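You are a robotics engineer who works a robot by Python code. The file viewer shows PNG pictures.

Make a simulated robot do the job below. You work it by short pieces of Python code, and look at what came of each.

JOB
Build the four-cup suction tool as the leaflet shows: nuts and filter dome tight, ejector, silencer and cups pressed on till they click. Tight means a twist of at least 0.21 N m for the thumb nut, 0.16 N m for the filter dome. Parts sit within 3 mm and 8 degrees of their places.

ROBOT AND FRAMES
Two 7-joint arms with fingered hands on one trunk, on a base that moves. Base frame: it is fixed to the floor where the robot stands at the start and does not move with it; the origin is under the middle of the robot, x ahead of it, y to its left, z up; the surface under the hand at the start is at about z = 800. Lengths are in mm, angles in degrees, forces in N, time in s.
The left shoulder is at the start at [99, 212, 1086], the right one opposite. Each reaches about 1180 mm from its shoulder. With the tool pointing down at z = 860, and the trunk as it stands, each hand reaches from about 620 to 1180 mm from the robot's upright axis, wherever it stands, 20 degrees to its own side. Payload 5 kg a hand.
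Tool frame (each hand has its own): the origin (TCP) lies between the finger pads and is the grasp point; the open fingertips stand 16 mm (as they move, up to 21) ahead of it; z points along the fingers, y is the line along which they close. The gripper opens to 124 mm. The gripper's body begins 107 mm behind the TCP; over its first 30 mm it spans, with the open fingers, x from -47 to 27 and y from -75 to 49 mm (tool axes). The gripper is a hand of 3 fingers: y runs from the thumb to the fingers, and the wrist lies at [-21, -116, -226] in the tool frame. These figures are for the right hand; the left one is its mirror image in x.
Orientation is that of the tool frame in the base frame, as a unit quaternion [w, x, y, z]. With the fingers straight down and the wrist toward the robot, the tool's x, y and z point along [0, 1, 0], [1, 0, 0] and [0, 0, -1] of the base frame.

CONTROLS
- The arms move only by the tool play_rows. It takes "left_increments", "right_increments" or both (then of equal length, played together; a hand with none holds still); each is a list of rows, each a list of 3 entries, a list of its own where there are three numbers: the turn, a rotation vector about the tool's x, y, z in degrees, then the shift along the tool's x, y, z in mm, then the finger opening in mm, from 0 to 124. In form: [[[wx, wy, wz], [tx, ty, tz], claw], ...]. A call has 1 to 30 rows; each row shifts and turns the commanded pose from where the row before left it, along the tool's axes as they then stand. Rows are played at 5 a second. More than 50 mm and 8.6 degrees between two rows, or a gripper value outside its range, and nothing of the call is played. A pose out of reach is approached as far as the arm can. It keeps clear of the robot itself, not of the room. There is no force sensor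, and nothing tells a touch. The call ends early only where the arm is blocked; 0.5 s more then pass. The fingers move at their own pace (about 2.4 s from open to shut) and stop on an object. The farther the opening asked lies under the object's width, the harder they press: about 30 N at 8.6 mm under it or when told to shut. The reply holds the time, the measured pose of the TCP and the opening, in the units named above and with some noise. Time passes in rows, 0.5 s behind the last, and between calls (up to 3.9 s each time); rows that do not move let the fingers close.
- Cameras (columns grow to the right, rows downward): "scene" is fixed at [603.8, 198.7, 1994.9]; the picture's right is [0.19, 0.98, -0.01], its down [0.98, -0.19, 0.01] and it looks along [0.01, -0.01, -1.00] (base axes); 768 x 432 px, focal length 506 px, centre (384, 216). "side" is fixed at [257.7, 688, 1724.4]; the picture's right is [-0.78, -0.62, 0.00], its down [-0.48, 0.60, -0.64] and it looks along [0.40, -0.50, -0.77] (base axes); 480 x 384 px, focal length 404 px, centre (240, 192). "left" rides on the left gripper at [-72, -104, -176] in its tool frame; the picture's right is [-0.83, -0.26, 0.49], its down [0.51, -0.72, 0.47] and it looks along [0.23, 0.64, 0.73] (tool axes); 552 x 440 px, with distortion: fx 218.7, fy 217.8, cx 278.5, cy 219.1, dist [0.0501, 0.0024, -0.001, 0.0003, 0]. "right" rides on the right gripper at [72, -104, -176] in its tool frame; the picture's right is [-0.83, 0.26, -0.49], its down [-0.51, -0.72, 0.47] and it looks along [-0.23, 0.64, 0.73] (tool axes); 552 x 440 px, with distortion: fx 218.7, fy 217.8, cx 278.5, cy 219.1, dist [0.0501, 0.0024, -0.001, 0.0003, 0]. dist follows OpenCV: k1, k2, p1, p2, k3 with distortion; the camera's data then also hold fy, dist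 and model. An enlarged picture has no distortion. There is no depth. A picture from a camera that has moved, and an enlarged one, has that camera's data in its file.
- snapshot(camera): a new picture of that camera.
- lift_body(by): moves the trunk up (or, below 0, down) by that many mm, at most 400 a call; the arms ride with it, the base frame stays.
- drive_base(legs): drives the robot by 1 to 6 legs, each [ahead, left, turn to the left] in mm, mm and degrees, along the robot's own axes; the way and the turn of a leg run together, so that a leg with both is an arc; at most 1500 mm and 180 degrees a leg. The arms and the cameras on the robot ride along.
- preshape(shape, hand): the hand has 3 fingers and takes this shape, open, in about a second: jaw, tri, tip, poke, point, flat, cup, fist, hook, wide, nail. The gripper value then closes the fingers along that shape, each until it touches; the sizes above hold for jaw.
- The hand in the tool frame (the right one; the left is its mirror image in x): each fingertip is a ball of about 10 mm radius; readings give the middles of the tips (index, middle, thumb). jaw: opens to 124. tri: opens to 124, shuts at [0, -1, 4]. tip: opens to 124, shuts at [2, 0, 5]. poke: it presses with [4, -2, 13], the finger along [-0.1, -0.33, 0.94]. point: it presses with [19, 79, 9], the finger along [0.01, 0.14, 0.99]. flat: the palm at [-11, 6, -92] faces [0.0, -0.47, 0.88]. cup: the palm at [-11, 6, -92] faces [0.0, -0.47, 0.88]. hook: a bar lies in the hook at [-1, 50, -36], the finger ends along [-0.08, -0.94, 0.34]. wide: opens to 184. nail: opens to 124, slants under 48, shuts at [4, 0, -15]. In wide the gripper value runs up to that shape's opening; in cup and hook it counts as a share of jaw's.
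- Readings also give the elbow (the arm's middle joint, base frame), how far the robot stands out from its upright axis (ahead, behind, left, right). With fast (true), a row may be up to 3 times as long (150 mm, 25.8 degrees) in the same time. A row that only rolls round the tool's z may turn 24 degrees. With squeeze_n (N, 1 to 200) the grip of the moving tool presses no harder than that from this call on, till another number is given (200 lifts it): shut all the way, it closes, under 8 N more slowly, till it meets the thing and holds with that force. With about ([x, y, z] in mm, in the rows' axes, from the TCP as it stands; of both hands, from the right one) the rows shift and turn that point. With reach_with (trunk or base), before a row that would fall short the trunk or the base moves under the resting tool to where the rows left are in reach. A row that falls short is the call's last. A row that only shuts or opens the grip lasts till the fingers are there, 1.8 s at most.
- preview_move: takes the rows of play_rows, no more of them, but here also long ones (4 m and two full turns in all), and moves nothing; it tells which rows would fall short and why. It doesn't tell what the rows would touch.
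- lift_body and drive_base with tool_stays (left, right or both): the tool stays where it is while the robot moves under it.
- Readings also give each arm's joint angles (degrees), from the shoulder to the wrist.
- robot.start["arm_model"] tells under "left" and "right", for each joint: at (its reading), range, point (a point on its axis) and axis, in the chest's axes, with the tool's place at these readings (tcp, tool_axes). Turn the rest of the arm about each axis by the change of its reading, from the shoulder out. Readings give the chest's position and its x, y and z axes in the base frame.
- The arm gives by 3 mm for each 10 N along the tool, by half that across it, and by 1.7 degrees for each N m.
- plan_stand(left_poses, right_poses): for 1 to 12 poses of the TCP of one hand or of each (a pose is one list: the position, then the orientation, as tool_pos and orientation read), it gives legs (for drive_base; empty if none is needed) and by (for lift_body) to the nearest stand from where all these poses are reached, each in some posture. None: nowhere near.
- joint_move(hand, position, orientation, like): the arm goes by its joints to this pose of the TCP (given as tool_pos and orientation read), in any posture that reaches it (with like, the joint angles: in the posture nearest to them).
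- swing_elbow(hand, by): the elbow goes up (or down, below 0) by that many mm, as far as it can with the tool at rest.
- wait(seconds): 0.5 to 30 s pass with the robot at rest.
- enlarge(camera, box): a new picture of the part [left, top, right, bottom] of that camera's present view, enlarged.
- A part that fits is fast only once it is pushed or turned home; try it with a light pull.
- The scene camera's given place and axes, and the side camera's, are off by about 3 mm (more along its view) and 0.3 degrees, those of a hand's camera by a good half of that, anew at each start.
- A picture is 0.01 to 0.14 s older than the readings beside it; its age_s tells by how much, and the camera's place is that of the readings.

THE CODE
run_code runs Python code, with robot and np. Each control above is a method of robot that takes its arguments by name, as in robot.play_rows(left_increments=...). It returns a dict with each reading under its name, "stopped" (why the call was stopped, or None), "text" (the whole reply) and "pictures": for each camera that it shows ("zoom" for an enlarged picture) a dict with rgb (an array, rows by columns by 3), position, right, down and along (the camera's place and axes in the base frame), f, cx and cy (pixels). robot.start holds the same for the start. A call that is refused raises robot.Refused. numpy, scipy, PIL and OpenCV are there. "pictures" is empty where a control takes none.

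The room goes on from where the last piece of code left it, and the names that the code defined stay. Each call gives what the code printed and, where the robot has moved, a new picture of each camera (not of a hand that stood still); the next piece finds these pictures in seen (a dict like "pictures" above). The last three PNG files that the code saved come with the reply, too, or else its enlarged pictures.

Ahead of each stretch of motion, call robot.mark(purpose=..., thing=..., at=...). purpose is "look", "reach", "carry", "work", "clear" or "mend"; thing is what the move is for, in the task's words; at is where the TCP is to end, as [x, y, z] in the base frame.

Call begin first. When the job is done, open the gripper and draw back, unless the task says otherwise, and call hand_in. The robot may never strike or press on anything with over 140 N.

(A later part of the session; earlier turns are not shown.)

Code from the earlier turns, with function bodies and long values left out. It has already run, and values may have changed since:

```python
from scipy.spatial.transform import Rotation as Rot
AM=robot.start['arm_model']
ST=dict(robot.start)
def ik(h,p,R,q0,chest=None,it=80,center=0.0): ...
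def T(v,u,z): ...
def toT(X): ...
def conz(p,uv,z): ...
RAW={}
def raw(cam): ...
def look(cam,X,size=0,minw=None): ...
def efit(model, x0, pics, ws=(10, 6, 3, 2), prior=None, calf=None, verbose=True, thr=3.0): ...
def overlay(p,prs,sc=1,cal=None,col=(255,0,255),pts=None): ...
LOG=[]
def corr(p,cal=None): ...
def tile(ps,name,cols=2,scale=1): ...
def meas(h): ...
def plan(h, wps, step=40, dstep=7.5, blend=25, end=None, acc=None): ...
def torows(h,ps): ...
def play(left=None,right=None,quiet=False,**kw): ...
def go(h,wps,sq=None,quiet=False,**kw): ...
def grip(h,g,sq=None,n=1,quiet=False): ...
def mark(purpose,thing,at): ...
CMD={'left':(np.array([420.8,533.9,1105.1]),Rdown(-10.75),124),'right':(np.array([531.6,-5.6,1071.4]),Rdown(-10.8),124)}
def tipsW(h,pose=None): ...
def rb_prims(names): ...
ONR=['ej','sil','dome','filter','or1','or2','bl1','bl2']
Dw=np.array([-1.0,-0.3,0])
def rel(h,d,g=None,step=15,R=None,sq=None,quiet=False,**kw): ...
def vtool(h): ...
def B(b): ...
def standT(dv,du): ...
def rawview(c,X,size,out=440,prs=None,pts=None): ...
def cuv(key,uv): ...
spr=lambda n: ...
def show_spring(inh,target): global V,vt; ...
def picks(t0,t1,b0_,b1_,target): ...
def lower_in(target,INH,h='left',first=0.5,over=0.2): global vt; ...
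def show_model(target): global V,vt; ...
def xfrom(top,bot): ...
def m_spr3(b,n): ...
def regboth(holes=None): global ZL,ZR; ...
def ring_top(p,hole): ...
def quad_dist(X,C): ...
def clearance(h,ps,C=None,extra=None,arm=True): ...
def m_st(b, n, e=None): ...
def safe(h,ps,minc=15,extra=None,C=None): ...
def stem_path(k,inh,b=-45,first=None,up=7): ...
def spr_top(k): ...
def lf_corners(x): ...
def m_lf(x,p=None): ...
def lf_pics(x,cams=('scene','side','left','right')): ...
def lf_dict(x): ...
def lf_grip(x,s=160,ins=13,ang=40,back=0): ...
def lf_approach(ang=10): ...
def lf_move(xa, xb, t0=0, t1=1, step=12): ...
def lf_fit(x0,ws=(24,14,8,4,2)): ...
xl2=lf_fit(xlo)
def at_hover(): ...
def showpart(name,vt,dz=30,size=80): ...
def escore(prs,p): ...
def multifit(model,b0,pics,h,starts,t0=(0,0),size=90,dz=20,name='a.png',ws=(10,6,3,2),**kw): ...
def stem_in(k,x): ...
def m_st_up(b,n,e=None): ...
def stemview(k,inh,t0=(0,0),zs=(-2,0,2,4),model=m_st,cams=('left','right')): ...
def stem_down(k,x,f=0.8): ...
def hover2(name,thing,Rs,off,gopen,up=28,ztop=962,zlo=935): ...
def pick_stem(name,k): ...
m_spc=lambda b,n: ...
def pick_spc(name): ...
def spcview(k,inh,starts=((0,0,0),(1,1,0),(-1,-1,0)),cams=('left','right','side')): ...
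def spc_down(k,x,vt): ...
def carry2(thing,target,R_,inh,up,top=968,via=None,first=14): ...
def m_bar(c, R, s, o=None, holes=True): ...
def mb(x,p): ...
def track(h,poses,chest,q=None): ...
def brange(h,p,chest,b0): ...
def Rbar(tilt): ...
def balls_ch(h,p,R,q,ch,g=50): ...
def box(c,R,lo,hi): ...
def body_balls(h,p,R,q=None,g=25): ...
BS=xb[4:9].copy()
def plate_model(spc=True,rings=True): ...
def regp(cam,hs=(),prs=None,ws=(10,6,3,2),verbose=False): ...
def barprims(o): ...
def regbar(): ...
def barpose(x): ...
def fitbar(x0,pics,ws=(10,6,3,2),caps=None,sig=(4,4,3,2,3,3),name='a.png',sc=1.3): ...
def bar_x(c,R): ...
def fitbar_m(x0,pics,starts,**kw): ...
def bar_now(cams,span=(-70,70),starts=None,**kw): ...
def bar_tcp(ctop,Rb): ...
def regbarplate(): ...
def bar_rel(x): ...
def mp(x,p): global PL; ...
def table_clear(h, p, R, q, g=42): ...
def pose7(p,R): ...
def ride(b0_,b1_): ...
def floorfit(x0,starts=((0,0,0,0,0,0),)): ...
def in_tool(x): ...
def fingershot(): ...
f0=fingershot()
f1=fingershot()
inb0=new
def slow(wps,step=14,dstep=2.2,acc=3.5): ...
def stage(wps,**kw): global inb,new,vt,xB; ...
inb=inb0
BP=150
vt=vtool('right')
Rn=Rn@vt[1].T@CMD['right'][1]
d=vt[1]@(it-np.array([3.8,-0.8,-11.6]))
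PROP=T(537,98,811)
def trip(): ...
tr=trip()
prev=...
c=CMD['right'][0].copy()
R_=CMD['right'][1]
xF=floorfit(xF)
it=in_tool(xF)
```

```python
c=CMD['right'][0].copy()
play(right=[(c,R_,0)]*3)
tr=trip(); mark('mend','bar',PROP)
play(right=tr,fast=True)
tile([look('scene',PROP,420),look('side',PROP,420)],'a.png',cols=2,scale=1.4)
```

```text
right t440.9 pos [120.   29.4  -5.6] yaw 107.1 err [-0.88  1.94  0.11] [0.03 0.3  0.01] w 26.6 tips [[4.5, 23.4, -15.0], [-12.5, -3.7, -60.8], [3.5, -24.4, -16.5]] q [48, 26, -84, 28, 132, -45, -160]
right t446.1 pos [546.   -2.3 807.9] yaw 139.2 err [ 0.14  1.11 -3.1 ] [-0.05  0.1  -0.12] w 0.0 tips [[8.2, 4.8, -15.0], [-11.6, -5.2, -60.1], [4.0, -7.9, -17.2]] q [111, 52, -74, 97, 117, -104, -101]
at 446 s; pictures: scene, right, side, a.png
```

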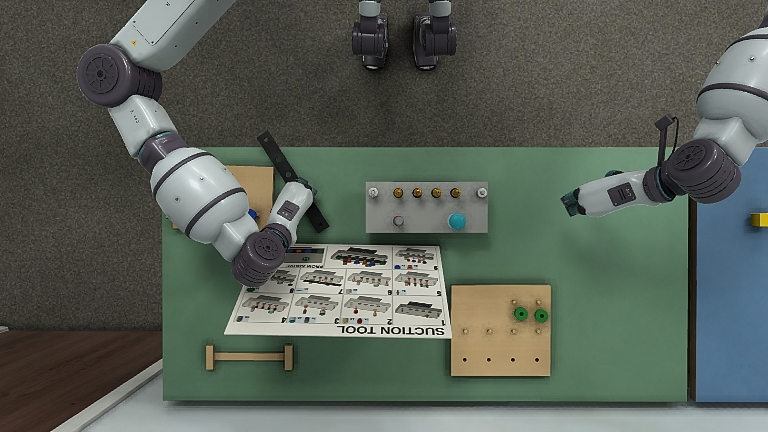

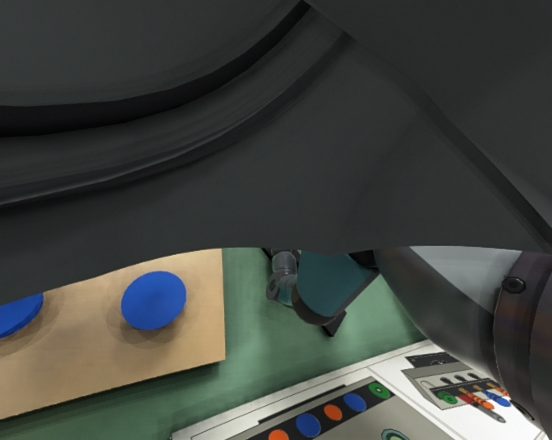

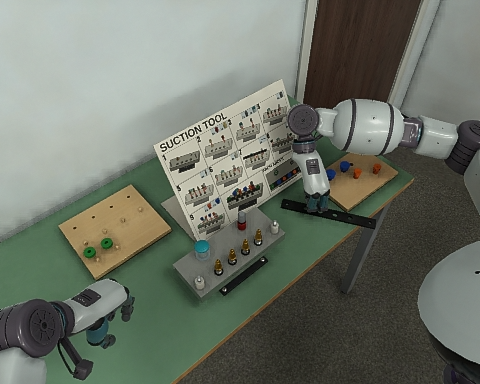

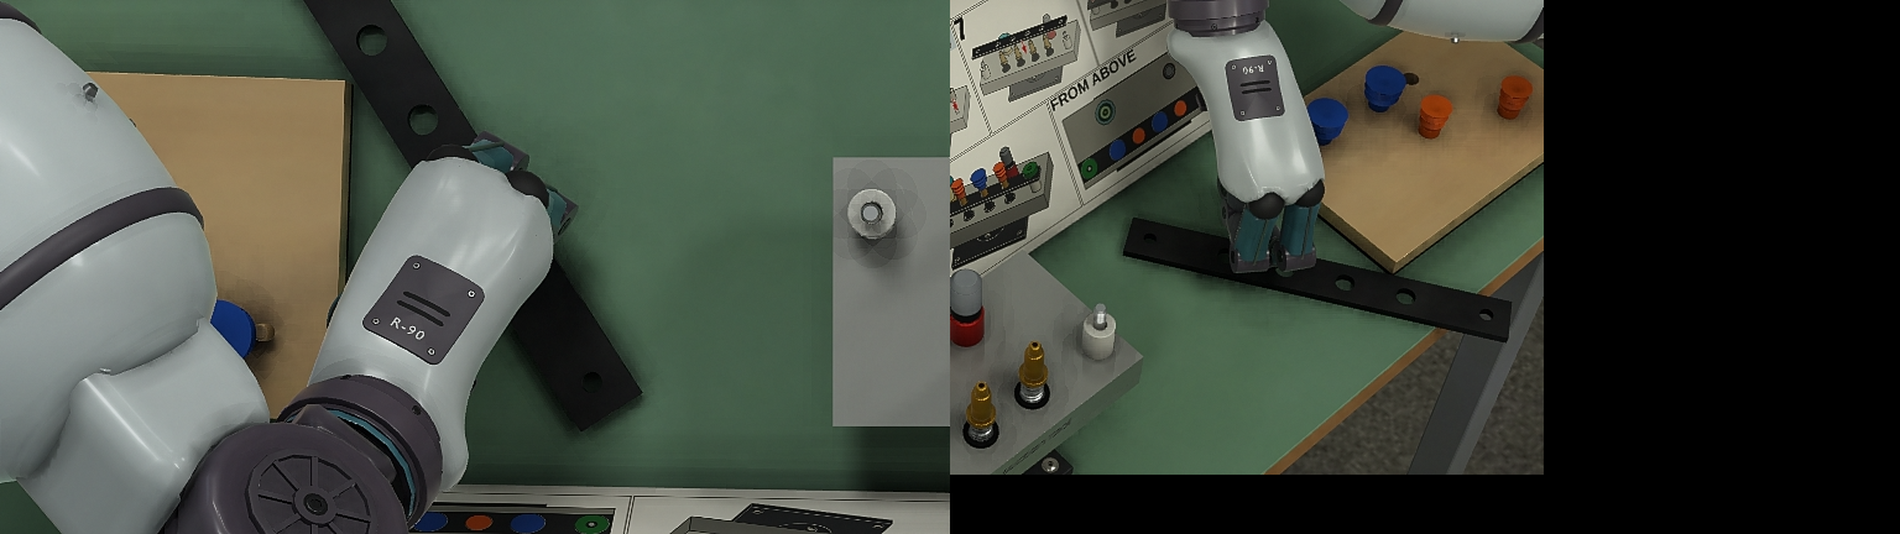

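```python
sc=raw('scene'); e1=conz(sc,(321,225),806); e2=conz(sc,(264,135),806); d=toT(e1-e2); yaw0=np.degrees(np.arctan2(d[1],d[0]))-90; print(toT(e1),toT(e2),yaw0)
x0=np.r_[(e1+e2)/2,yaw0,0,0]; c,R=barpose(x0)
pics=[look(cam,c+R[:,1]*u,170) for cam in ('scene','side') for u in (-70,70)]
xT=fitbar_m(x0,pics,[np.r_[R[:,1]*s,dy,0,0] for s in (-3,0,3) for dy in (-1,1)],ws=(16,10,6,3,2),sig=(6,6,2,2,.3,.3)); print(toT(xT[:3]),xT[3:])
print(lf_fit(xl2,ws=(8,4,2))-xl2)
c,R=barpose(xT); print((tipsW('right')+Dw-c)@R)
tile([overlay(p,m_bar(c,R,BS,corr(p)[0])) for p in pics],'a.png',cols=2,scale=1.2)
tile([overlay(look('side',T(520,-70,820),300),rb_prims(ONR))],'b.png',cols=1,scale=1.6)
```

```text
[587.82 149.92 806.  ] [376.72  16.13 806.  ] -57.6354164857174
  scores [817, 817, 817, 817, 309, 309]
[487.09  83.99 805.87] [-57.26   0.01   0.02]
  fit: scene n83 med0.24 side n85 med0.48
[633.97 217.29  -0.94  30.36 210.3  301.11 805.31]
[-0.08 -0.21  0.06 -0.    0.   -0.    0.01]
[[13.6  39.62 17.06]
 [13.44 61.89 62.11]
 [22.98 49.15 19.24]]
at 446 s; pictures: a.png, b.png
```

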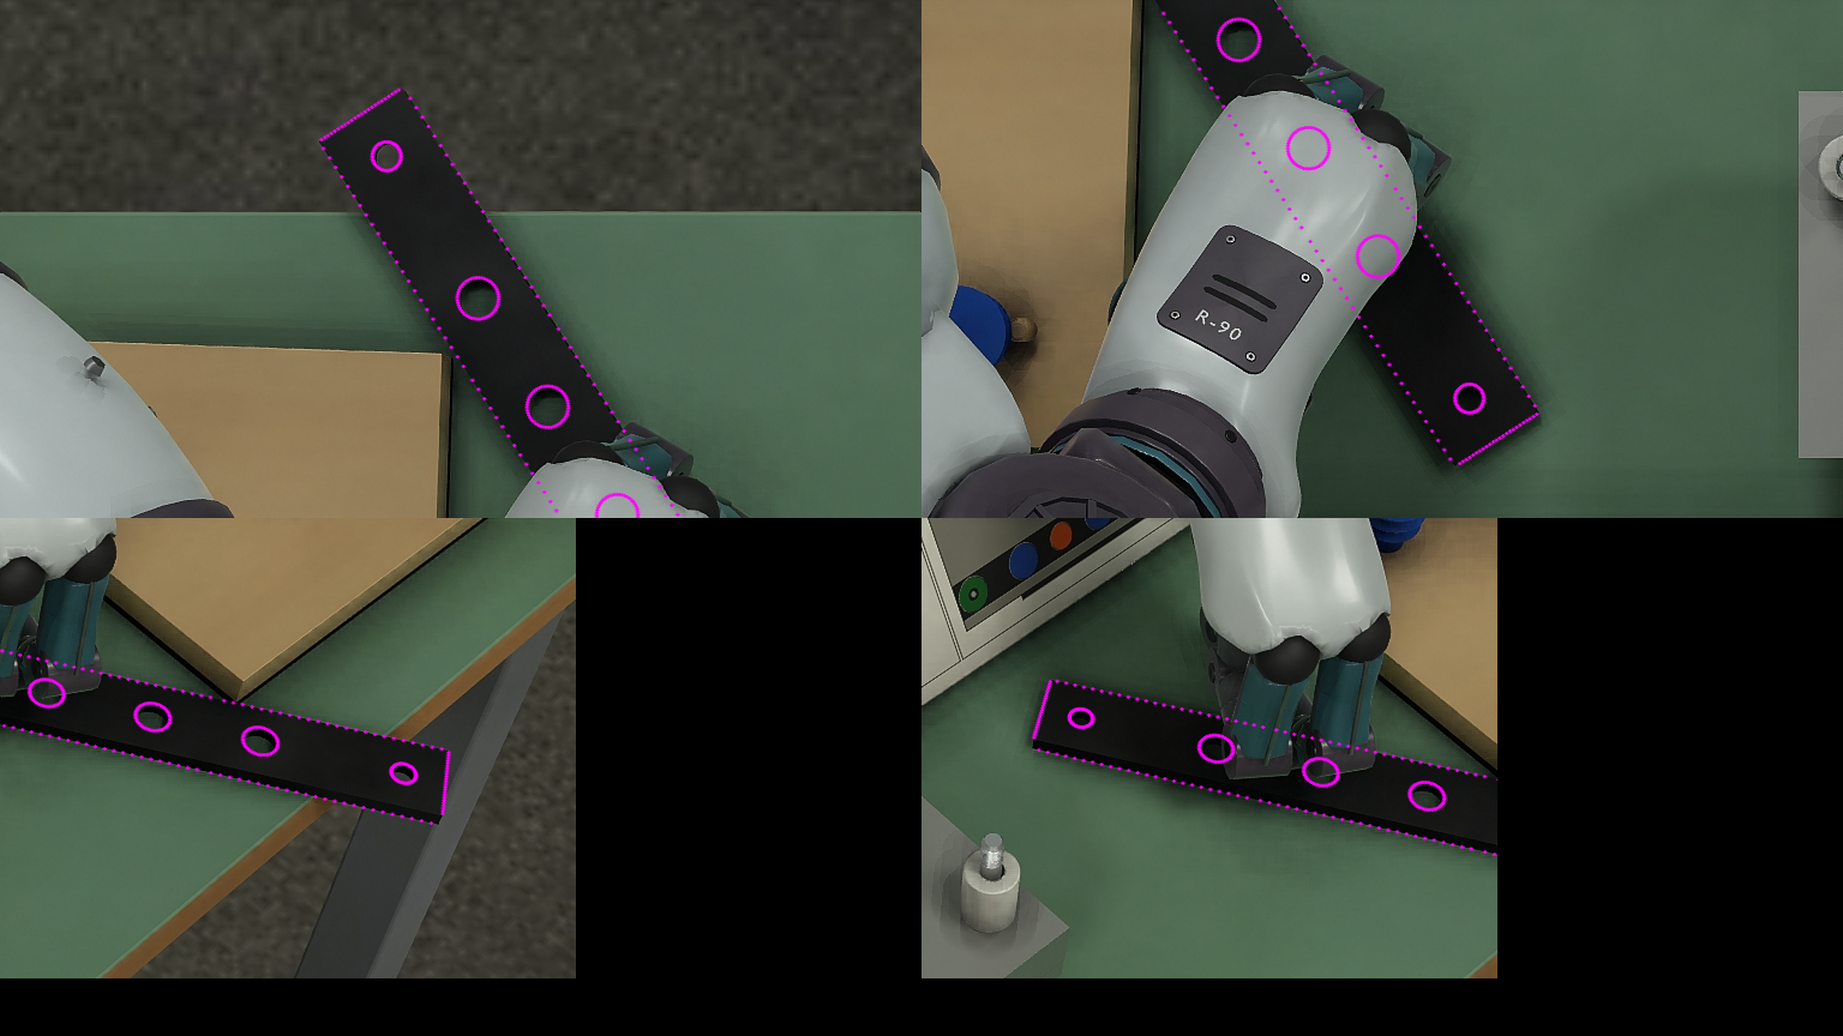

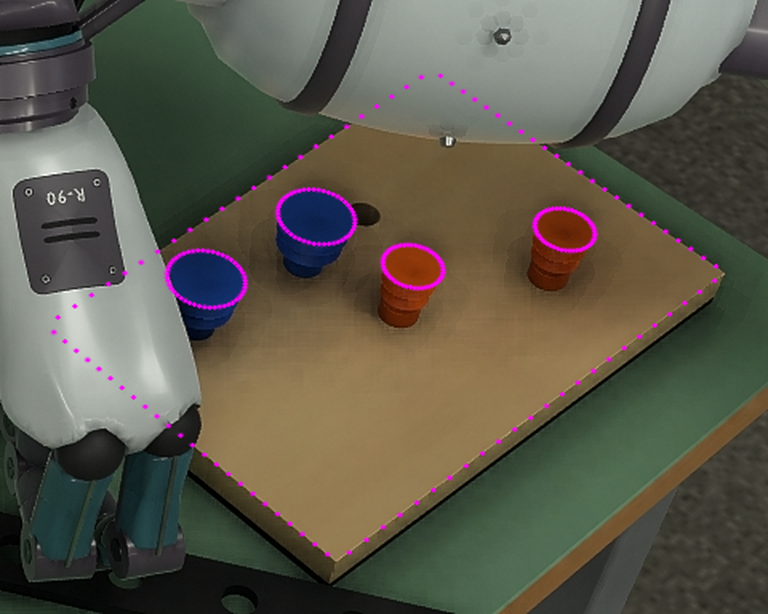

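```python
qn=np.array(ST['right_joint angles'],float); print(toT(np.array(ST['robot x, y, heading'][:2]+[0])))
def sweep(h,p,b0,b1,ch,q):
    for b in np.linspace(b0,b1,int(abs(b1-b0)/10)+2): q,e=ik(h,p,B(b),q,ch,it=60)
    return q,e
for dv,du in ((60,196),(60,60),(60,0),(20,0)):
    ch=standT(dv,du); print('stand',toT(ch[0]).round())
    for nm,p in (('prop',T(474,75,815)),('plate',T(515,393,902))):
        out=[]
        for b in (180,150,123,60,0,-35,-57):
            q,e=ik('right',T(520,100,850),B(150),qn,ch); q,e=sweep('right',T(500,100,860),150,b,ch,q)
            for t in np.linspace(0,1,8): q,e=ik('right',T(500,100,860)*(1-t)+p*t,B(b),q,ch)
            out.append('%d:%s%s'%(b,np.round(q[[1,3,5,6]]).astype(int).tolist(),'' if e<1 else '!'))
        print('  ',nm,' '.join(out))
```

```text
[-106.56  355.5     0.  ]
stand [ -27.  357. 1098.]
   prop 180:[55, 107, -111, -123] 150:[60, 107, -102, -100] 123:[66, 110, -87, -81] 60:[81, 126, -53, -19] 0:[78, 140, -72, 67] -35:[68, 140, -102, 102] -57:[61, 137, -110, 129]
   plate 180:[20, 91, -106, -103] 150:[26, 96, -95, -76] 123:[32, 103, -80, -53] 60:[41, 122, -66, 23] 0:[30, 128, -103, 89] -35:[22, 121, -114, 128] -57:[17, 115, -114, 151]
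stand [ -27.  221. 1098.]
   prop 180:[41, 106, -111, -108] 150:[47, 108, -96, -87] 123:[54, 113, -80, -67] 60:[66, 131, -55, 4] 0:[58, 141, -88, 82] -35:[47, 138, -112, 119] -57:[41, 133, -112, 147]
   plate 180:[4, 78, -109, -97] 150:[11, 85, -92, -73] 123:[17, 94, -76, -48] 60:[24, 114, -67, 32] 0:[12, 116, -105, 95] -35:[5, 107, -114, 132] -57:[0, 100, -114, 152]
stand [ -27.  161. 1098.]
   prop 180:[35, 105, -109, -104] 150:[41, 107, -93, -83] 123:[48, 113, -78, -62] 60:[59, 131, -56, 14] 0:[49, 140, -93, 88] -35:[38, 135, -113, 126] -57:[32, 130, -113, 152]
   plate 180:[-3, 70, -109, -98] 150:[4, 79, -91, -73] 123:[11, 89, -75, -47] 60:[17, 109, -67, 35] 0:[5, 109, -105, 96] -35:[-2, 100, -114, 131] -57:[-7, 92, -114, 151]
stand [ -67.  161. 1098.]
   prop 180:[33, 98, -111, -108] 150:[39, 101, -96, -86] 123:[45, 106, -80, -65] 60:[57, 125, -56, 9] 0:[48, 134, -90, 85] -35:[38, 130, -112, 120] -57:[32, 124, -113, 146]
   plate 180:[-6, 62, -112, -104] 150:[2, 71, -94, -78] 123:[9, 82, -78, -52] 60:[16, 104, -65, 30] 0:[6, 105, -101, 92] -35:[-2, 95, -114, 125] -57:[-7, 87, -114, 146]
at 446 s; pictures: none, as the robot has not moved
```

```python
import inspect
RAW.clear()
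ps=[raw(c) for c in ('scene','side','left','right')]
tile(ps,'a.png',cols=2,scale=1.2)
cB,RB=barpose(xT)
print(toT(cB),xT,BS)
tile([rawview('scene',cB,420,600),rawview('side',cB,420,600)],'b.png')
print(CMD['right'][0],toT(CMD['right'][0]),CMD['right'][2:] )
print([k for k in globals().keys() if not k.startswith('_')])
```

```text
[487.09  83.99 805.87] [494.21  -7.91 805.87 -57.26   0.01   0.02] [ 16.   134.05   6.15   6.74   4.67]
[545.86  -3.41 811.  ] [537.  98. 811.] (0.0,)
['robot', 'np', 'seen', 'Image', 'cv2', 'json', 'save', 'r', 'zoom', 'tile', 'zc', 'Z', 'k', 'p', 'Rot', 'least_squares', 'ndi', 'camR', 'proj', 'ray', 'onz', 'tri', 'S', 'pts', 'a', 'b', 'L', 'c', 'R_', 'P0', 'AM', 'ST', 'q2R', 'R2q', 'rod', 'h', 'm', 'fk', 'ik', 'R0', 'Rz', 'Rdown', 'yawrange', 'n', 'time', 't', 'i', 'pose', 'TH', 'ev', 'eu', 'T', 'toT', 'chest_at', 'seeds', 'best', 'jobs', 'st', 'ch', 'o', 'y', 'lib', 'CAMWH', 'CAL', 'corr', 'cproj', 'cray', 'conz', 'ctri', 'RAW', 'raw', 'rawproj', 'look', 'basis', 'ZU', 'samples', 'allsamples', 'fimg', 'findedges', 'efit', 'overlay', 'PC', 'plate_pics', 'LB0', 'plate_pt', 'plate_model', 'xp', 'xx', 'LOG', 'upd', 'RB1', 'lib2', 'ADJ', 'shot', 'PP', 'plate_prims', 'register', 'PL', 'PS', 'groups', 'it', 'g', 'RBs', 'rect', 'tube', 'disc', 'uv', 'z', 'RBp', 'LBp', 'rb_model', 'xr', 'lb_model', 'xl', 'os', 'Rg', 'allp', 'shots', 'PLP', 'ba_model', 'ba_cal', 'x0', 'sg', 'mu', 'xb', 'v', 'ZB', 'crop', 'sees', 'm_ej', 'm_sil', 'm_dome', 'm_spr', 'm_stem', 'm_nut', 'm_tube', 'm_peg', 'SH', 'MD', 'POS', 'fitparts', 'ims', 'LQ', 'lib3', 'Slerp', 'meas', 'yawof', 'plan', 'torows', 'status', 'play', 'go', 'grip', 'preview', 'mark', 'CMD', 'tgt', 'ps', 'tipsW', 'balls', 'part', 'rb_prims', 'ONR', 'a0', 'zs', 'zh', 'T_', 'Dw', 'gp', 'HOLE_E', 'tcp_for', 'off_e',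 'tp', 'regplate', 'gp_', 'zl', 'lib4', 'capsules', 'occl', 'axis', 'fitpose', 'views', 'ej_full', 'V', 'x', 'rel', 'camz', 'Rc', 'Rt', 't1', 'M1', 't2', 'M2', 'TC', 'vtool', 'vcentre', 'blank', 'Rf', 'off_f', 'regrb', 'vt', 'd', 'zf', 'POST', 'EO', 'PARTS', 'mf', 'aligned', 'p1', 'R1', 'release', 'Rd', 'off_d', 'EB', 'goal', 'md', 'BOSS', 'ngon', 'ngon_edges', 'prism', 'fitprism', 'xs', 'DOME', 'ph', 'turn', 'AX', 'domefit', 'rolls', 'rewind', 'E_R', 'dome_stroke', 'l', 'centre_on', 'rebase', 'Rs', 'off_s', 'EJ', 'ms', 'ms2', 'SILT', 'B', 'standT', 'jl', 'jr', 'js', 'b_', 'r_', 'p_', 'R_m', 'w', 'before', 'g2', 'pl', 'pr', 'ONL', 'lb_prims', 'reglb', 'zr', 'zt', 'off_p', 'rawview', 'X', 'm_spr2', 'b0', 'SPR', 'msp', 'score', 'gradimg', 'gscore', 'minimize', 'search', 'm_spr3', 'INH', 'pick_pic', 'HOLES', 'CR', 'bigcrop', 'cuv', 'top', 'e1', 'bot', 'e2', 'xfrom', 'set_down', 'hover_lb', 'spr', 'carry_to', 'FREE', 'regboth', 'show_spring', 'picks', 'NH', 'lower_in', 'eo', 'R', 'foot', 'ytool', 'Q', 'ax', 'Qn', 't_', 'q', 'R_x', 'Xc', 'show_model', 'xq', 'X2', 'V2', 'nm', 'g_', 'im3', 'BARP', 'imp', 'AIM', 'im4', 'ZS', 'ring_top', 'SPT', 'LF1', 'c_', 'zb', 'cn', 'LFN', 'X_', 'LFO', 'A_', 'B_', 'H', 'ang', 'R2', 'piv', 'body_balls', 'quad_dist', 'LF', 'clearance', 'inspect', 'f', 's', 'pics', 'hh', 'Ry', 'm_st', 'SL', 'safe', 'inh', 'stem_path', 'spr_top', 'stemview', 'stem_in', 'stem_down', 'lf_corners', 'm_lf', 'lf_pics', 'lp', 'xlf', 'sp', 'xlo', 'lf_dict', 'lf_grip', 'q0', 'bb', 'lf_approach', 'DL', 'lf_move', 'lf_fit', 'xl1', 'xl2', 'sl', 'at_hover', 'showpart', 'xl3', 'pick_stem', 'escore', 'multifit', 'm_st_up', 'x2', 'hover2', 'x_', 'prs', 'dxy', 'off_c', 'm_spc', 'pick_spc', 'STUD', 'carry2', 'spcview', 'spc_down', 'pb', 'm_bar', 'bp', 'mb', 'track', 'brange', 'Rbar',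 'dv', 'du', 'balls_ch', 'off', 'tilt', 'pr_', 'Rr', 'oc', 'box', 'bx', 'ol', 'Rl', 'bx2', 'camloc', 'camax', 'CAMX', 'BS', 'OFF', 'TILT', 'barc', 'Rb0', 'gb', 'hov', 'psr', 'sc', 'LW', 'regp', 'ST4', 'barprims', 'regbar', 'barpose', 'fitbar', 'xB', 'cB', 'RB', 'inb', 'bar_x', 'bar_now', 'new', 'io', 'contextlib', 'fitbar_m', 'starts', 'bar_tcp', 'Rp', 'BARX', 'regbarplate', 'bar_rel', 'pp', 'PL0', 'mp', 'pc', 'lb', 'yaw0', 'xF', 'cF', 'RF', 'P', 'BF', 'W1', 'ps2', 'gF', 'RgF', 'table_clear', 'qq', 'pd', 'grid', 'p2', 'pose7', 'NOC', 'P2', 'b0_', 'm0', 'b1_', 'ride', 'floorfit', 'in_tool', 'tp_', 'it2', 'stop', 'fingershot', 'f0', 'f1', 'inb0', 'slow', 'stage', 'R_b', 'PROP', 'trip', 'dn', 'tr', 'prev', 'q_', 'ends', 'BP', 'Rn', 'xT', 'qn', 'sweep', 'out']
at 446 s; pictures: a.png, b.png
```

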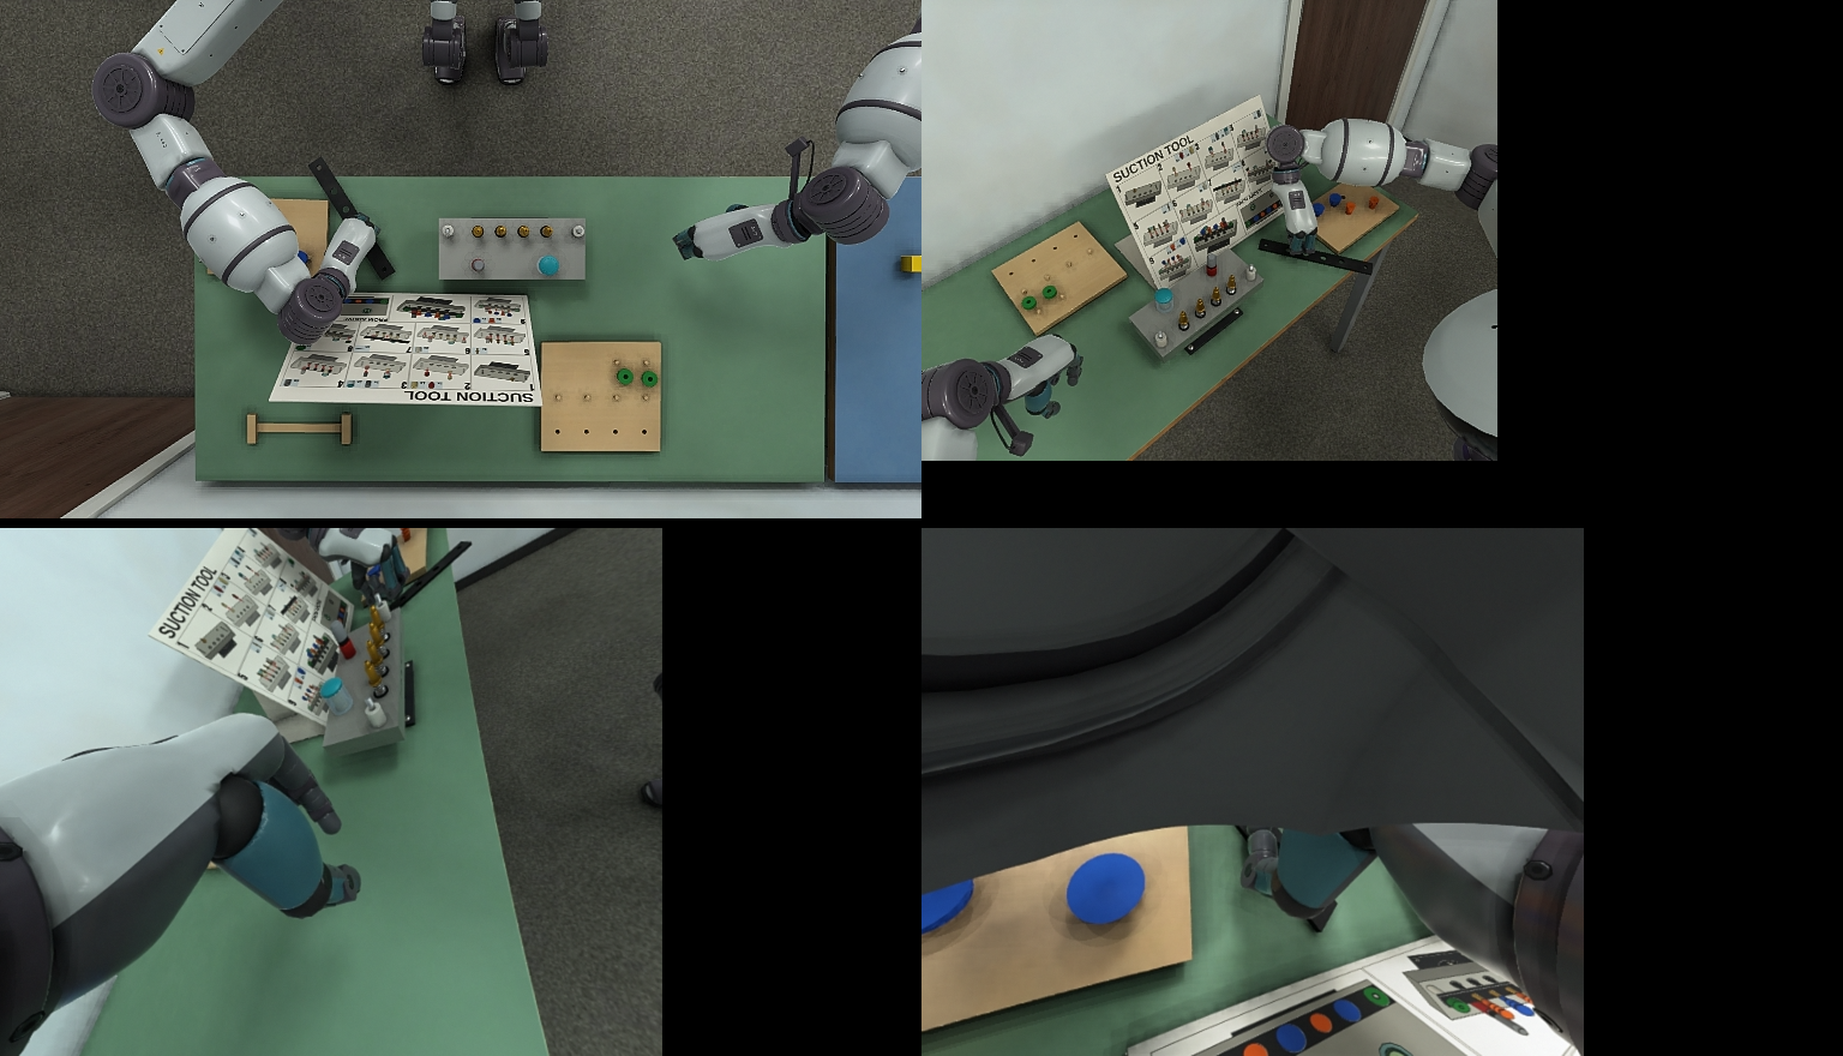

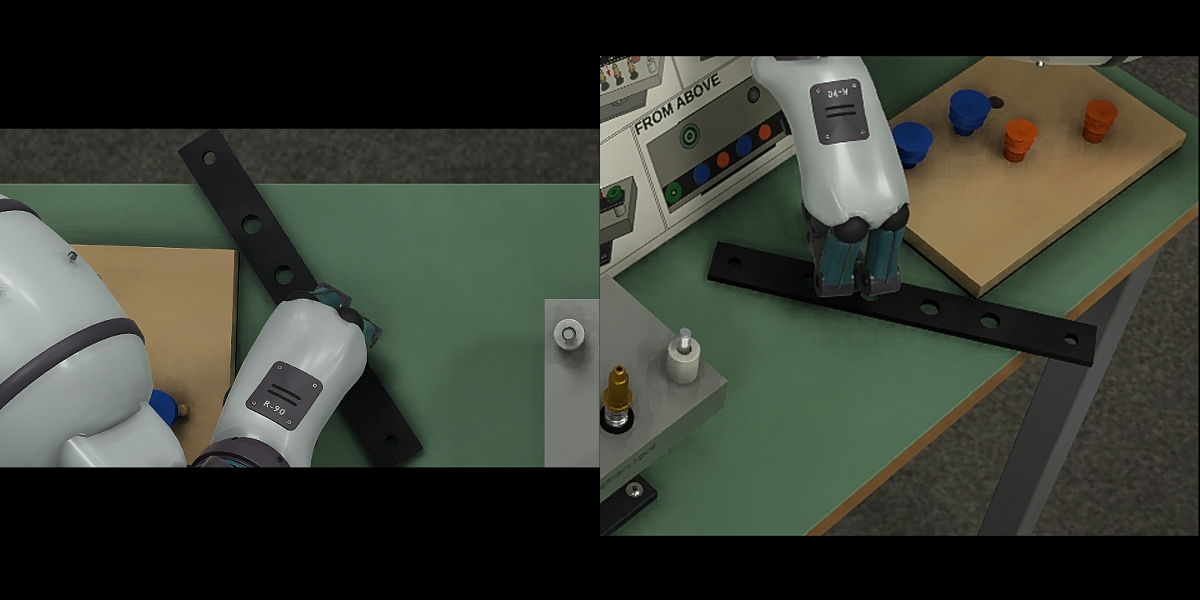

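```python
np.set_printoptions(precision=1,suppress=True,linewidth=200)
print(AM['right']['rg'].T)
print(sorted({(round(l['chest position'][2]),round(np.degrees(np.arcsin(l['chest axes'][2][0]))),tuple(l['trunk travel left (down, up)'])) for l in LOG if 'chest position' in l}))
cB,RB=barpose(xT); ax_=RB[:,1]; print(toT(ax_))
ch0=(np.array(ST['chest position']),np.array(ST['chest axes']).T)
def seq(wps,chest,n=8):
    out=[]; prev=(toT(CMD['right'][0]),150); idx=[]
    for p,b in wps:
        p=np.array(p,float); k=max(n,int(abs(b-prev[1])/8))
        out+=[(T(*(prev[0]+(p-prev[0])*s)),B(prev[1]+(b-prev[1])*s)) for s in np.linspace(0,1,k+1)[1:]]; idx.append(len(out)-1); prev=(p,b)
    tr=track('right',out,chest)
    for (p,b),i,i0 in zip(wps,idx,[0]+idx): print(p,b,tr[i][0].round(),'maxerr',round(max(t[1] for t in tr[i0:i+1]),1),'margin',round(min(t[2] for t in tr[i0:i+1])))
for dz in (0,120):
    print('dz',dz); ch=(ch0[0]+[0,0,dz],ch0[1])
    seq([((537,98,811),150),((403,30,796),123),((474,-26,830),180),((474,74,815),180),((515,393,930),180),((515,393,897),180)],ch)
    seq([((537,98,811),150),((403,30,796),123),((474,-26,830),180),((474,74,870),0),((474,74,815),0),((515,393,930),0),((515,393,897),0)],ch)
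```

```text
[[ -66.  -23. -147.    2. -164. -115. -172.]
 [ 170.  147.  147.  144.  164.  115.  172.]]
[(1089, 36, (-268.0, 295.0)), (1090, 36, (-268.0, 295.0)), (1090, 36, (-268.0, 296.0)), (1091, 36, (-275.0, 288.0)), (1091, 36, (-273.0, 291.0)), (1091, 36, (-268.0, 295.0)), (1091, 36, (-268.0, 296.0)), (1092, 36, (-268.0, 295.0)), (1093, 36, (-273.0, 290.0)), (1094, 36, (-274.0, 290.0)), (1094, 36, (-273.0, 290.0)), (1094, 36, (-273.0, 291.0)), (1094, 36, (-268.0, 295.0)), (1094, 36, (-268.0, 296.0)), (1095, 35, (-273.0, 290.0)), (1095, 36, (-275.0, 288.0)), (1095, 36, (-274.0, 290.0)), (1095, 36, (-273.0, 290.0)), (1095, 36, (-268.0, 295.0)), (1096, 35, (-273.0, 290.0)), (1096, 35, (-268.0, 296.0)), (1096, 36, (-273.0, 290.0)), (1096, 36, (-273.0, 291.0)), (1097, 35, (-275.0, 288.0)), (1097, 35, (-273.0, 290.0)), (1097, 36, (-273.0, 290.0)), (1098, 35, (-275.0, 288.0)), (1098, 35, (-273.0, 290.0)), (1098, 35, (-273.0, 291.0)), (1099, 35, (-273.0, 290.0)), (1100, 35, (-275.0, 288.0))]
[0.8 0.5 0. ]
dz 0
(537, 98, 811) 150 [ 111.   52.  -74.   97.  117. -104. -101.] maxerr 0.0 margin 11
(403, 30, 796) 123 [104.  77. -73. 118. 120. -84. -85.] maxerr 0.0 margin 11
(474, -26, 830) 180 [ 127.   63.  -94.  105.  115. -114. -134.] maxerr 0.0 margin 1
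(474, 74, 815) 180 [ 125.   55.  -94.  107.  118. -108. -124.] maxerr 0.2 margin 1
(515, 393, 930) 180 [ 132.   20.  -89.   90.  131. -104. -104.] maxerr 0.2 margin 7
(515, 393, 897) 180 [ 130.   20.  -90.   91.  129. -103. -105.] maxerr 0.0 margin 11
(537, 98, 811) 150 [ 111.   52.  -74.   97.  117. -104. -101.] maxerr 0.0 margin 11
(403, 30, 796) 123 [104.  77. -73. 118. 120. -84. -85.] maxerr 0.0 margin 11
(474, -26, 830) 180 [ 127.   63.  -94.  105.  115. -114. -134.] maxerr 0.0 margin 1
(474, 74, 870) 0 [131.  79. -94. 140.  58. -73.  66.] maxerr 0.0 margin 1
(474, 74, 815) 0 [126.  79. -97. 140.  50. -69.  69.] maxerr 0.1 margin 4
(515, 393, 930) 0 [135.  31. -89. 127.  63. -94.  95.] maxerr 0.1 margin 3
(515, 393, 897) 0 [133.  31. -91. 128.  59. -93.  96.] maxerr 0.0 margin 16
dz 120
(537, 98, 811) 150 [ 103.   51.  -78.   93.  110.  -97. -108.] maxerr 0.0 margin 18
(403, 30, 796) 123 [ 94.  74. -76. 114. 113. -76. -92.] maxerr 0.0 margin 18
(474, -26, 830) 180 [ 103.   61.  -78.  102.  102. -112. -137.] maxerr 0.0 margin 3
(474, 74, 815) 180 [ 103.   53.  -79.  104.  104. -109. -126.] maxerr 0.2 margin 3
(515, 393, 930) 180 [ 112.   19.  -77.   91.  113. -109. -102.] maxerr 0.1 margin 6
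(515, 393, 897) 180 [ 110.   19.  -78.   90.  111. -108. -104.] maxerr 0.0 margin 6
(537, 98, 811) 150 [ 103.   51.  -78.   93.  110.  -97. -108.] maxerr 0.0 margin 18
(403, 30, 796) 123 [ 94.  74. -76. 114. 113. -76. -92.] maxerr 0.0 margin 18
(474, -26, 830) 180 [ 103.   61.  -78.  102.  102. -112. -137.] maxerr 0.0 margin 3
(474, 74, 870) 0 [ 95.  77. -74. 138.  41. -69.  69.] maxerr 0.1 margin 3
(474, 74, 815) 0 [ 91.  76. -78. 136.  33. -66.  71.] maxerr 0.1 margin 6
(515, 393, 930) 0 [ 105.   29.  -75.  128.   39. -104.   85.] maxerr 0.1 margin 7
(515, 393, 897) 0 [ 103.   30.  -77.  127.   36. -102.   85.] maxerr 0.0 margin 11
at 446 s; pictures: none, as the robot has not moved
```

```python
for i,l in enumerate(LOG):
    if l.get('time',0)>300 and 'right_width' in l: print(i,l['time'],l['right_shape'],l['right_width'],toT(l['right_tool_pos']),np.array(l['right_fingertips']).ravel())
print(inb,inb0)
tile(list(f0)+list(f1),'a.png')
```

```text
145 303.3 tri 31.3 [466.6 140.4 895.7] [ 12.5  25.6   5.2 -12.5  25.8   3.8  -0.3 -27.1   3.7]
146 304.3 tri 31.3 [466.6 140.3 895.6] [ 12.5  25.6   5.2 -12.5  25.8   3.8  -0.3 -27.1   3.7]
147 305.9 tri 31.3 [466.6 140.3 895.6] [ 12.5  25.6   5.2 -12.5  25.8   3.8  -0.3 -27.1   3.7]
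148 311.0 tri 31.3 [466.7 140.3 895.5] [ 12.5  25.6   5.2 -12.5  25.8   3.8  -0.3 -27.1   3.7]
149 313.2 tri 31.3 [466.7 140.3 895.6] [ 12.5  25.6   5.2 -12.5  25.8   3.8  -0.3 -27.1   3.7]
150 315.3 tri 31.3 [466.6 140.2 895.6] [ 12.5  25.6   5.2 -12.5  25.8   3.8  -0.3 -27.1   3.7]
151 316.5 tri 31.3 [466.7 140.3 895.5] [ 12.5  25.6   5.2 -12.5  25.8   3.8  -0.3 -27.1   3.7]
152 317.6 tri 31.3 [466.6 140.3 895.6] [ 12.5  25.6   5.2 -12.5  25.8   3.8  -0.3 -27.1   3.7]
153 319.3 tri 31.3 [466.6 140.3 895.6] [ 12.5  25.6   5.2 -12.5  25.8   3.8  -0.3 -27.1   3.7]
154 323.4 tri 31.3 [466.5 140.3 895.8] [ 12.5  25.6   5.2 -12.5  25.8   3.8  -0.3 -27.1   3.7]
155 324.5 tri 31.3 [466.6 140.2 895.6] [ 12.5  25.6   5.2 -12.5  25.8   3.8  -0.3 -27.1   3.7]
156 325.7 tri 31.3 [466.7 140.3 895.5] [ 12.5  25.6   5.2 -12.5  25.8   3.8  -0.3 -27.1   3.7]
157 330.2 tri 31.3 [466.6 140.3 895.6] [ 12.5  25.6   5.2 -12.5  25.8   3.8  -0.3 -27.1   3.7]
158 331.1 tri 31.3 [466.6 140.4 895.6] [ 12.5  25.6   5.2 -12.5  25.8   3.8  -0.3 -27.1   3.7]
159 332.4 tri 31.3 [466.6 140.3 895.6] [ 12.5  25.6   5.2 -12.5  25.8   3.8  -0.3 -27.1   3.7]
160 334.1 tri 31.3 [466.7 140.3 895.4] [ 12.5  25.6   5.2 -12.5  25.8   3.8  -0.3 -27.1   3.7]
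161 335.5 tri 31.3 [466.6 140.3 895.6] [ 12.5  25.6   5.2 -12.5  25.8   3.8  -0.3 -27.1   3.7]
162 339.8 tri 31.3 [466.6 140.4 895.7] [ 12.5  25.6   5.2 -12.5  25.8   3.8  -0.3 -27.1   3.7]
163 340.9 tri 31.3 [466.6 140.3 895.7] [ 12.5  25.6   5.2 -12.5  25.8   3.8  -0.3 -27.1   3.7]
164 342.4 tri 31.3 [466.6 140.3 895.6] [ 12.5  25.6   5.2 -12.5  25.8   3.8  -0.3 -27.1   3.7]
165 345.9 tri 31.3 [466.5 140.5 895.6] [ 12.5  25.6   5.2 -12.5  25.8   3.8  -0.3 -27.1   3.7]
166 347.1 tri 31.3 [466.4 140.4 895.7] [ 12.5  25.6   5.2 -12.5  25.8   3.8  -0.3 -27.1   3.7]
167 348.6 tri 31.3 [466.6 140.3 895.5] [ 12.5  25.6   5.2 -12.5  25.8   3.8  -0.3 -27.1   3.7]
168 350.3 tri 31.3 [466.6 140.3 895.6] [ 12.5  25.6   5.2 -12.5  25.8   3.8  -0.3 -27.1   3.7]
169 352.1 tri 31.3 [466.6 140.3 895.6] [ 12.5  25.6   5.2 -12.5  25.8   3.8  -0.3 -27.1   3.7]
170 354.6 tri 31.3 [466.8 140.4 896. ] [ 12.5  25.6   5.2 -12.5  25.8   3.8  -0.3 -27.1   3.7]
171 358.8 tri 43.1 [901.5 -41.6 847.7] [ 11.9  33.2   5.5 -12.   32.2   5.4   0.1 -33.9   4.4]
172 359.9 tri 43.1 [900.8 -33.8 821.1] [ 11.9  33.2   5.5 -12.   32.2   5.4   0.1 -33.9   4.4]
173 361.4 tri 26.2 [901.  -34.  821.4] [ 13.1  22.8   4.8 -13.4  24.4   4.4   0.5 -22.8   2.6]
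174 362.6 tri 26.2 [900.7 -38.1 836.7] [ 13.1  22.8   4.8 -13.1  22.6   4.2  -1.  -23.4   3.7]
175 363.8 tri 26.2 [901.4 -71.9 856.3] [ 13.1  22.8   4.8 -13.1  22.6   4.2  -1.  -23.4   3.7]
176 369.8 tri 0.0 [518.2 377.9 940.5] [ 13.6   4.2   5.  -13.1   5.3   3.4   0.8  -3.2   2.3]
177 397.9 tri 40.0 [ 216.8 -129.4  898.6] [ 11.9  30.9   5.6 -12.7  29.9   5.6  -0.2 -32.1   3.6]
178 398.8 nail 116.8 [ 216.3 -129.6  898.6] [  3.5  68.9   4.  -12.4  -3.9 -54.5   1.2 -70.7   1.4]
179 409.6 nail 42.2 [136.8  -6.7 248.3] [  4.9  30.9 -15.6 -12.8  -4.8 -57.2   3.2 -31.7 -16.3]
180 411.2 nail 42.2 [135.7  61.8 250.4] [  4.9  30.9 -15.6 -12.8  -4.8 -57.2   3.2 -31.7 -16.3]
181 413.7 nail 42.2 [118.2  55.8  13.3] [  4.9  30.9 -15.6 -12.8  -4.8 -57.2   3.2 -31.7 -16.3]
182 414.9 nail 42.2 [118.1  56.3  -0.8] [  4.9  30.9 -15.6 -12.8  -4.8 -57.2   3.2 -31.7 -16.3]
183 416.1 nail 42.2 [118.5  56.2  -4.1] [  4.9  30.9 -15.6 -12.8  -4.8 -57.2   3.2 -31.7 -16.3]
184 416.8 nail 42.5 [119.1  57.4  -5.6] [  4.9  30.9 -15.6 -12.8  -4.8 -57.2   3.2 -31.7 -16.3]
185 417.3 nail 42.5 [118.6  57.1  -5.4] [  3.4  30.2 -14.9 -12.8  -4.8 -57.2   3.2 -31.7 -16.3]
186 417.8 nail 41.8 [118.5  57.1  -5.4] [  3.4  30.2 -14.9 -12.8  -4.8 -57.2   3.2 -31.7 -16.3]
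187 418.6 nail 34.8 [118.1  58.2  -5.9] [  3.7  25.  -15.  -12.8  -4.8 -57.2   3.4 -26.6 -17.1]
188 419.9 nail 27.1 [117.6  56.2  -5.4] [  5.7  23.2 -15.1 -12.6  -5.7 -66.9   3.1 -24.8 -17. ]
189 421.4 nail 25.0 [118.3  55.9  10. ] [  4.1  21.8 -14.  -13.6  -2.9 -68.9   3.5 -25.2 -16.3]
190 422.7 nail 26.2 [119.4  55.3  -3.5] [  4.   22.9 -15.5 -13.6  -2.9 -68.9   2.8 -23.8 -16.8]
191 423.4 nail 25.9 [119.4  55.3  -3.5] [  5.3  22.3 -15.  -13.2  -2.8 -70.2   2.8 -23.8 -16.8]
192 425.3 nail 24.3 [119.1  55.   14.5] [  5.7  21.1 -14.1 -13.2  -2.8 -70.2   2.3 -23.6 -15.3]
193 427.3 nail 24.2 [119.5  55.2  38.9] [  5.7  21.1 -14.1 -13.7  -3.5 -70.8   3.6 -25.  -16.3]
194 431.1 nail 24.2 [135.   46.6 248.7] [  5.7  21.1 -14.1 -13.7  -3.5 -70.8   3.6 -25.  -16.3]
195 434.4 nail 22.7 [114.1  51.5  -2.1] [  5.3  20.5 -13.6 -13.7  -3.5 -70.8   4.4 -23.7 -15.5]
196 435.9 nail 37.6 [115.2  52.5  -3.3] [  3.8  29.4 -13.9 -13.3  -3.9 -58.3   3.2 -30.4 -15.4]
197 437.6 nail 38.8 [113.8  49.7  -5.8] [  4.2  29.  -14.7 -13.6  -4.6 -56.8   3.  -29.  -17. ]
198 438.1 nail 39.4 [113.8  49.6  -6.2] [  4.2  29.  -14.7 -13.6  -4.6 -56.8   2.4 -29.5 -16.9]
199 439.1 nail 28.1 [113.7  50.8  -5.8] [  4.1  21.4 -14.7 -13.6  -4.6 -56.8   3.2 -24.7 -16.1]
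200 440.3 nail 26.6 [112.5  51.2  -5.6] [  4.5  23.4 -15.  -12.5  -3.7 -60.8   3.5 -24.4 -16.5]
201 440.9 nail 26.6 [112.5  51.2  -5.6] [  4.5  23.4 -15.  -12.5  -3.7 -60.8   3.5 -24.4 -16.5]
202 446.1 nail 0.0 [536.9  99.1 807.9] [  8.2   4.8 -15.  -11.6  -5.2 -60.1   4.   -7.9 -17.2]
(array([ 6.3, -2.4, -7.8]), array([[-0. , -1. ,  0.2],
       [-1. ,  0. , -0. ],
       [ 0. , -0.2, -1. ]])) (array([ 6.3, -2.4, -7.8]), array([[-0. , -1. ,  0.2],
       [-1. ,  0. , -0. ],
       [ 0. , -0.2, -1. ]]))
at 446 s; pictures: a.png
```

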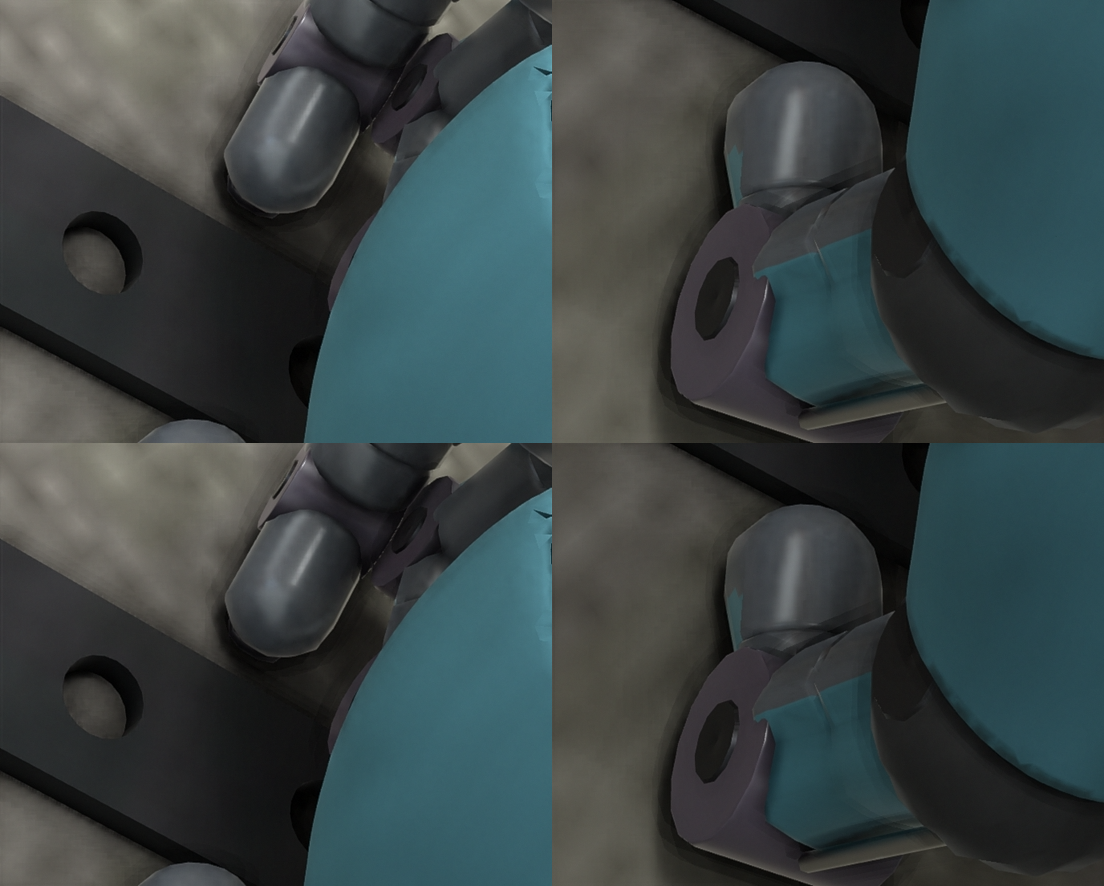

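```python
RAW.clear()
pics=[look('scene',T(410,u,800),200) for u in (-60,110)]+[look('side',T(410,u,800),200) for u in (-60,110)]
def m_edge(x,p): return [('l',T(x[0]+x[1]*a/100,a,800),T(x[0]+x[1]*b/100,b,800)) for a,b in ((-130,-70),(-70,-10),(70,130),(130,190))]
xe=efit(m_edge,[393,0.],pics[:2],ws=(20,10,5,2),prior=(np.array([393,0.]),np.array([8,2.])),thr=1.5); print(xe)
cB,RB=barpose(xT)
mods=[m_edge(xe,p)+m_bar(cB,RB,BS,corr(p)[0])+rb_prims(ONR) for p in pics]
tile([overlay(p,m) for p,m in zip(pics,mods)],'a.png',scale=1.2)
print('vt-cmd',vtool('right')[0]-CMD['right'][0], meas('right')[0]-CMD['right'][0], np.degrees(Rot.from_matrix(meas('right')[1]@CMD['right'][1].T).as_rotvec()))
print('left',vtool('left')[0]-CMD['left'][0],meas('left')[0]-CMD['left'][0])
```

```text
fit: scene n22 med0.87 scene n24 med0.72
[392.6  -0.7]
vt-cmd [ 1.4  3.  -2.2] [ 0.1  1.1 -3.1] [-0.   0.1 -0.1]
left [-3.4  7.4  0.1] [-4.5  5.1 -0.9]
at 446 s; pictures: a.png
```

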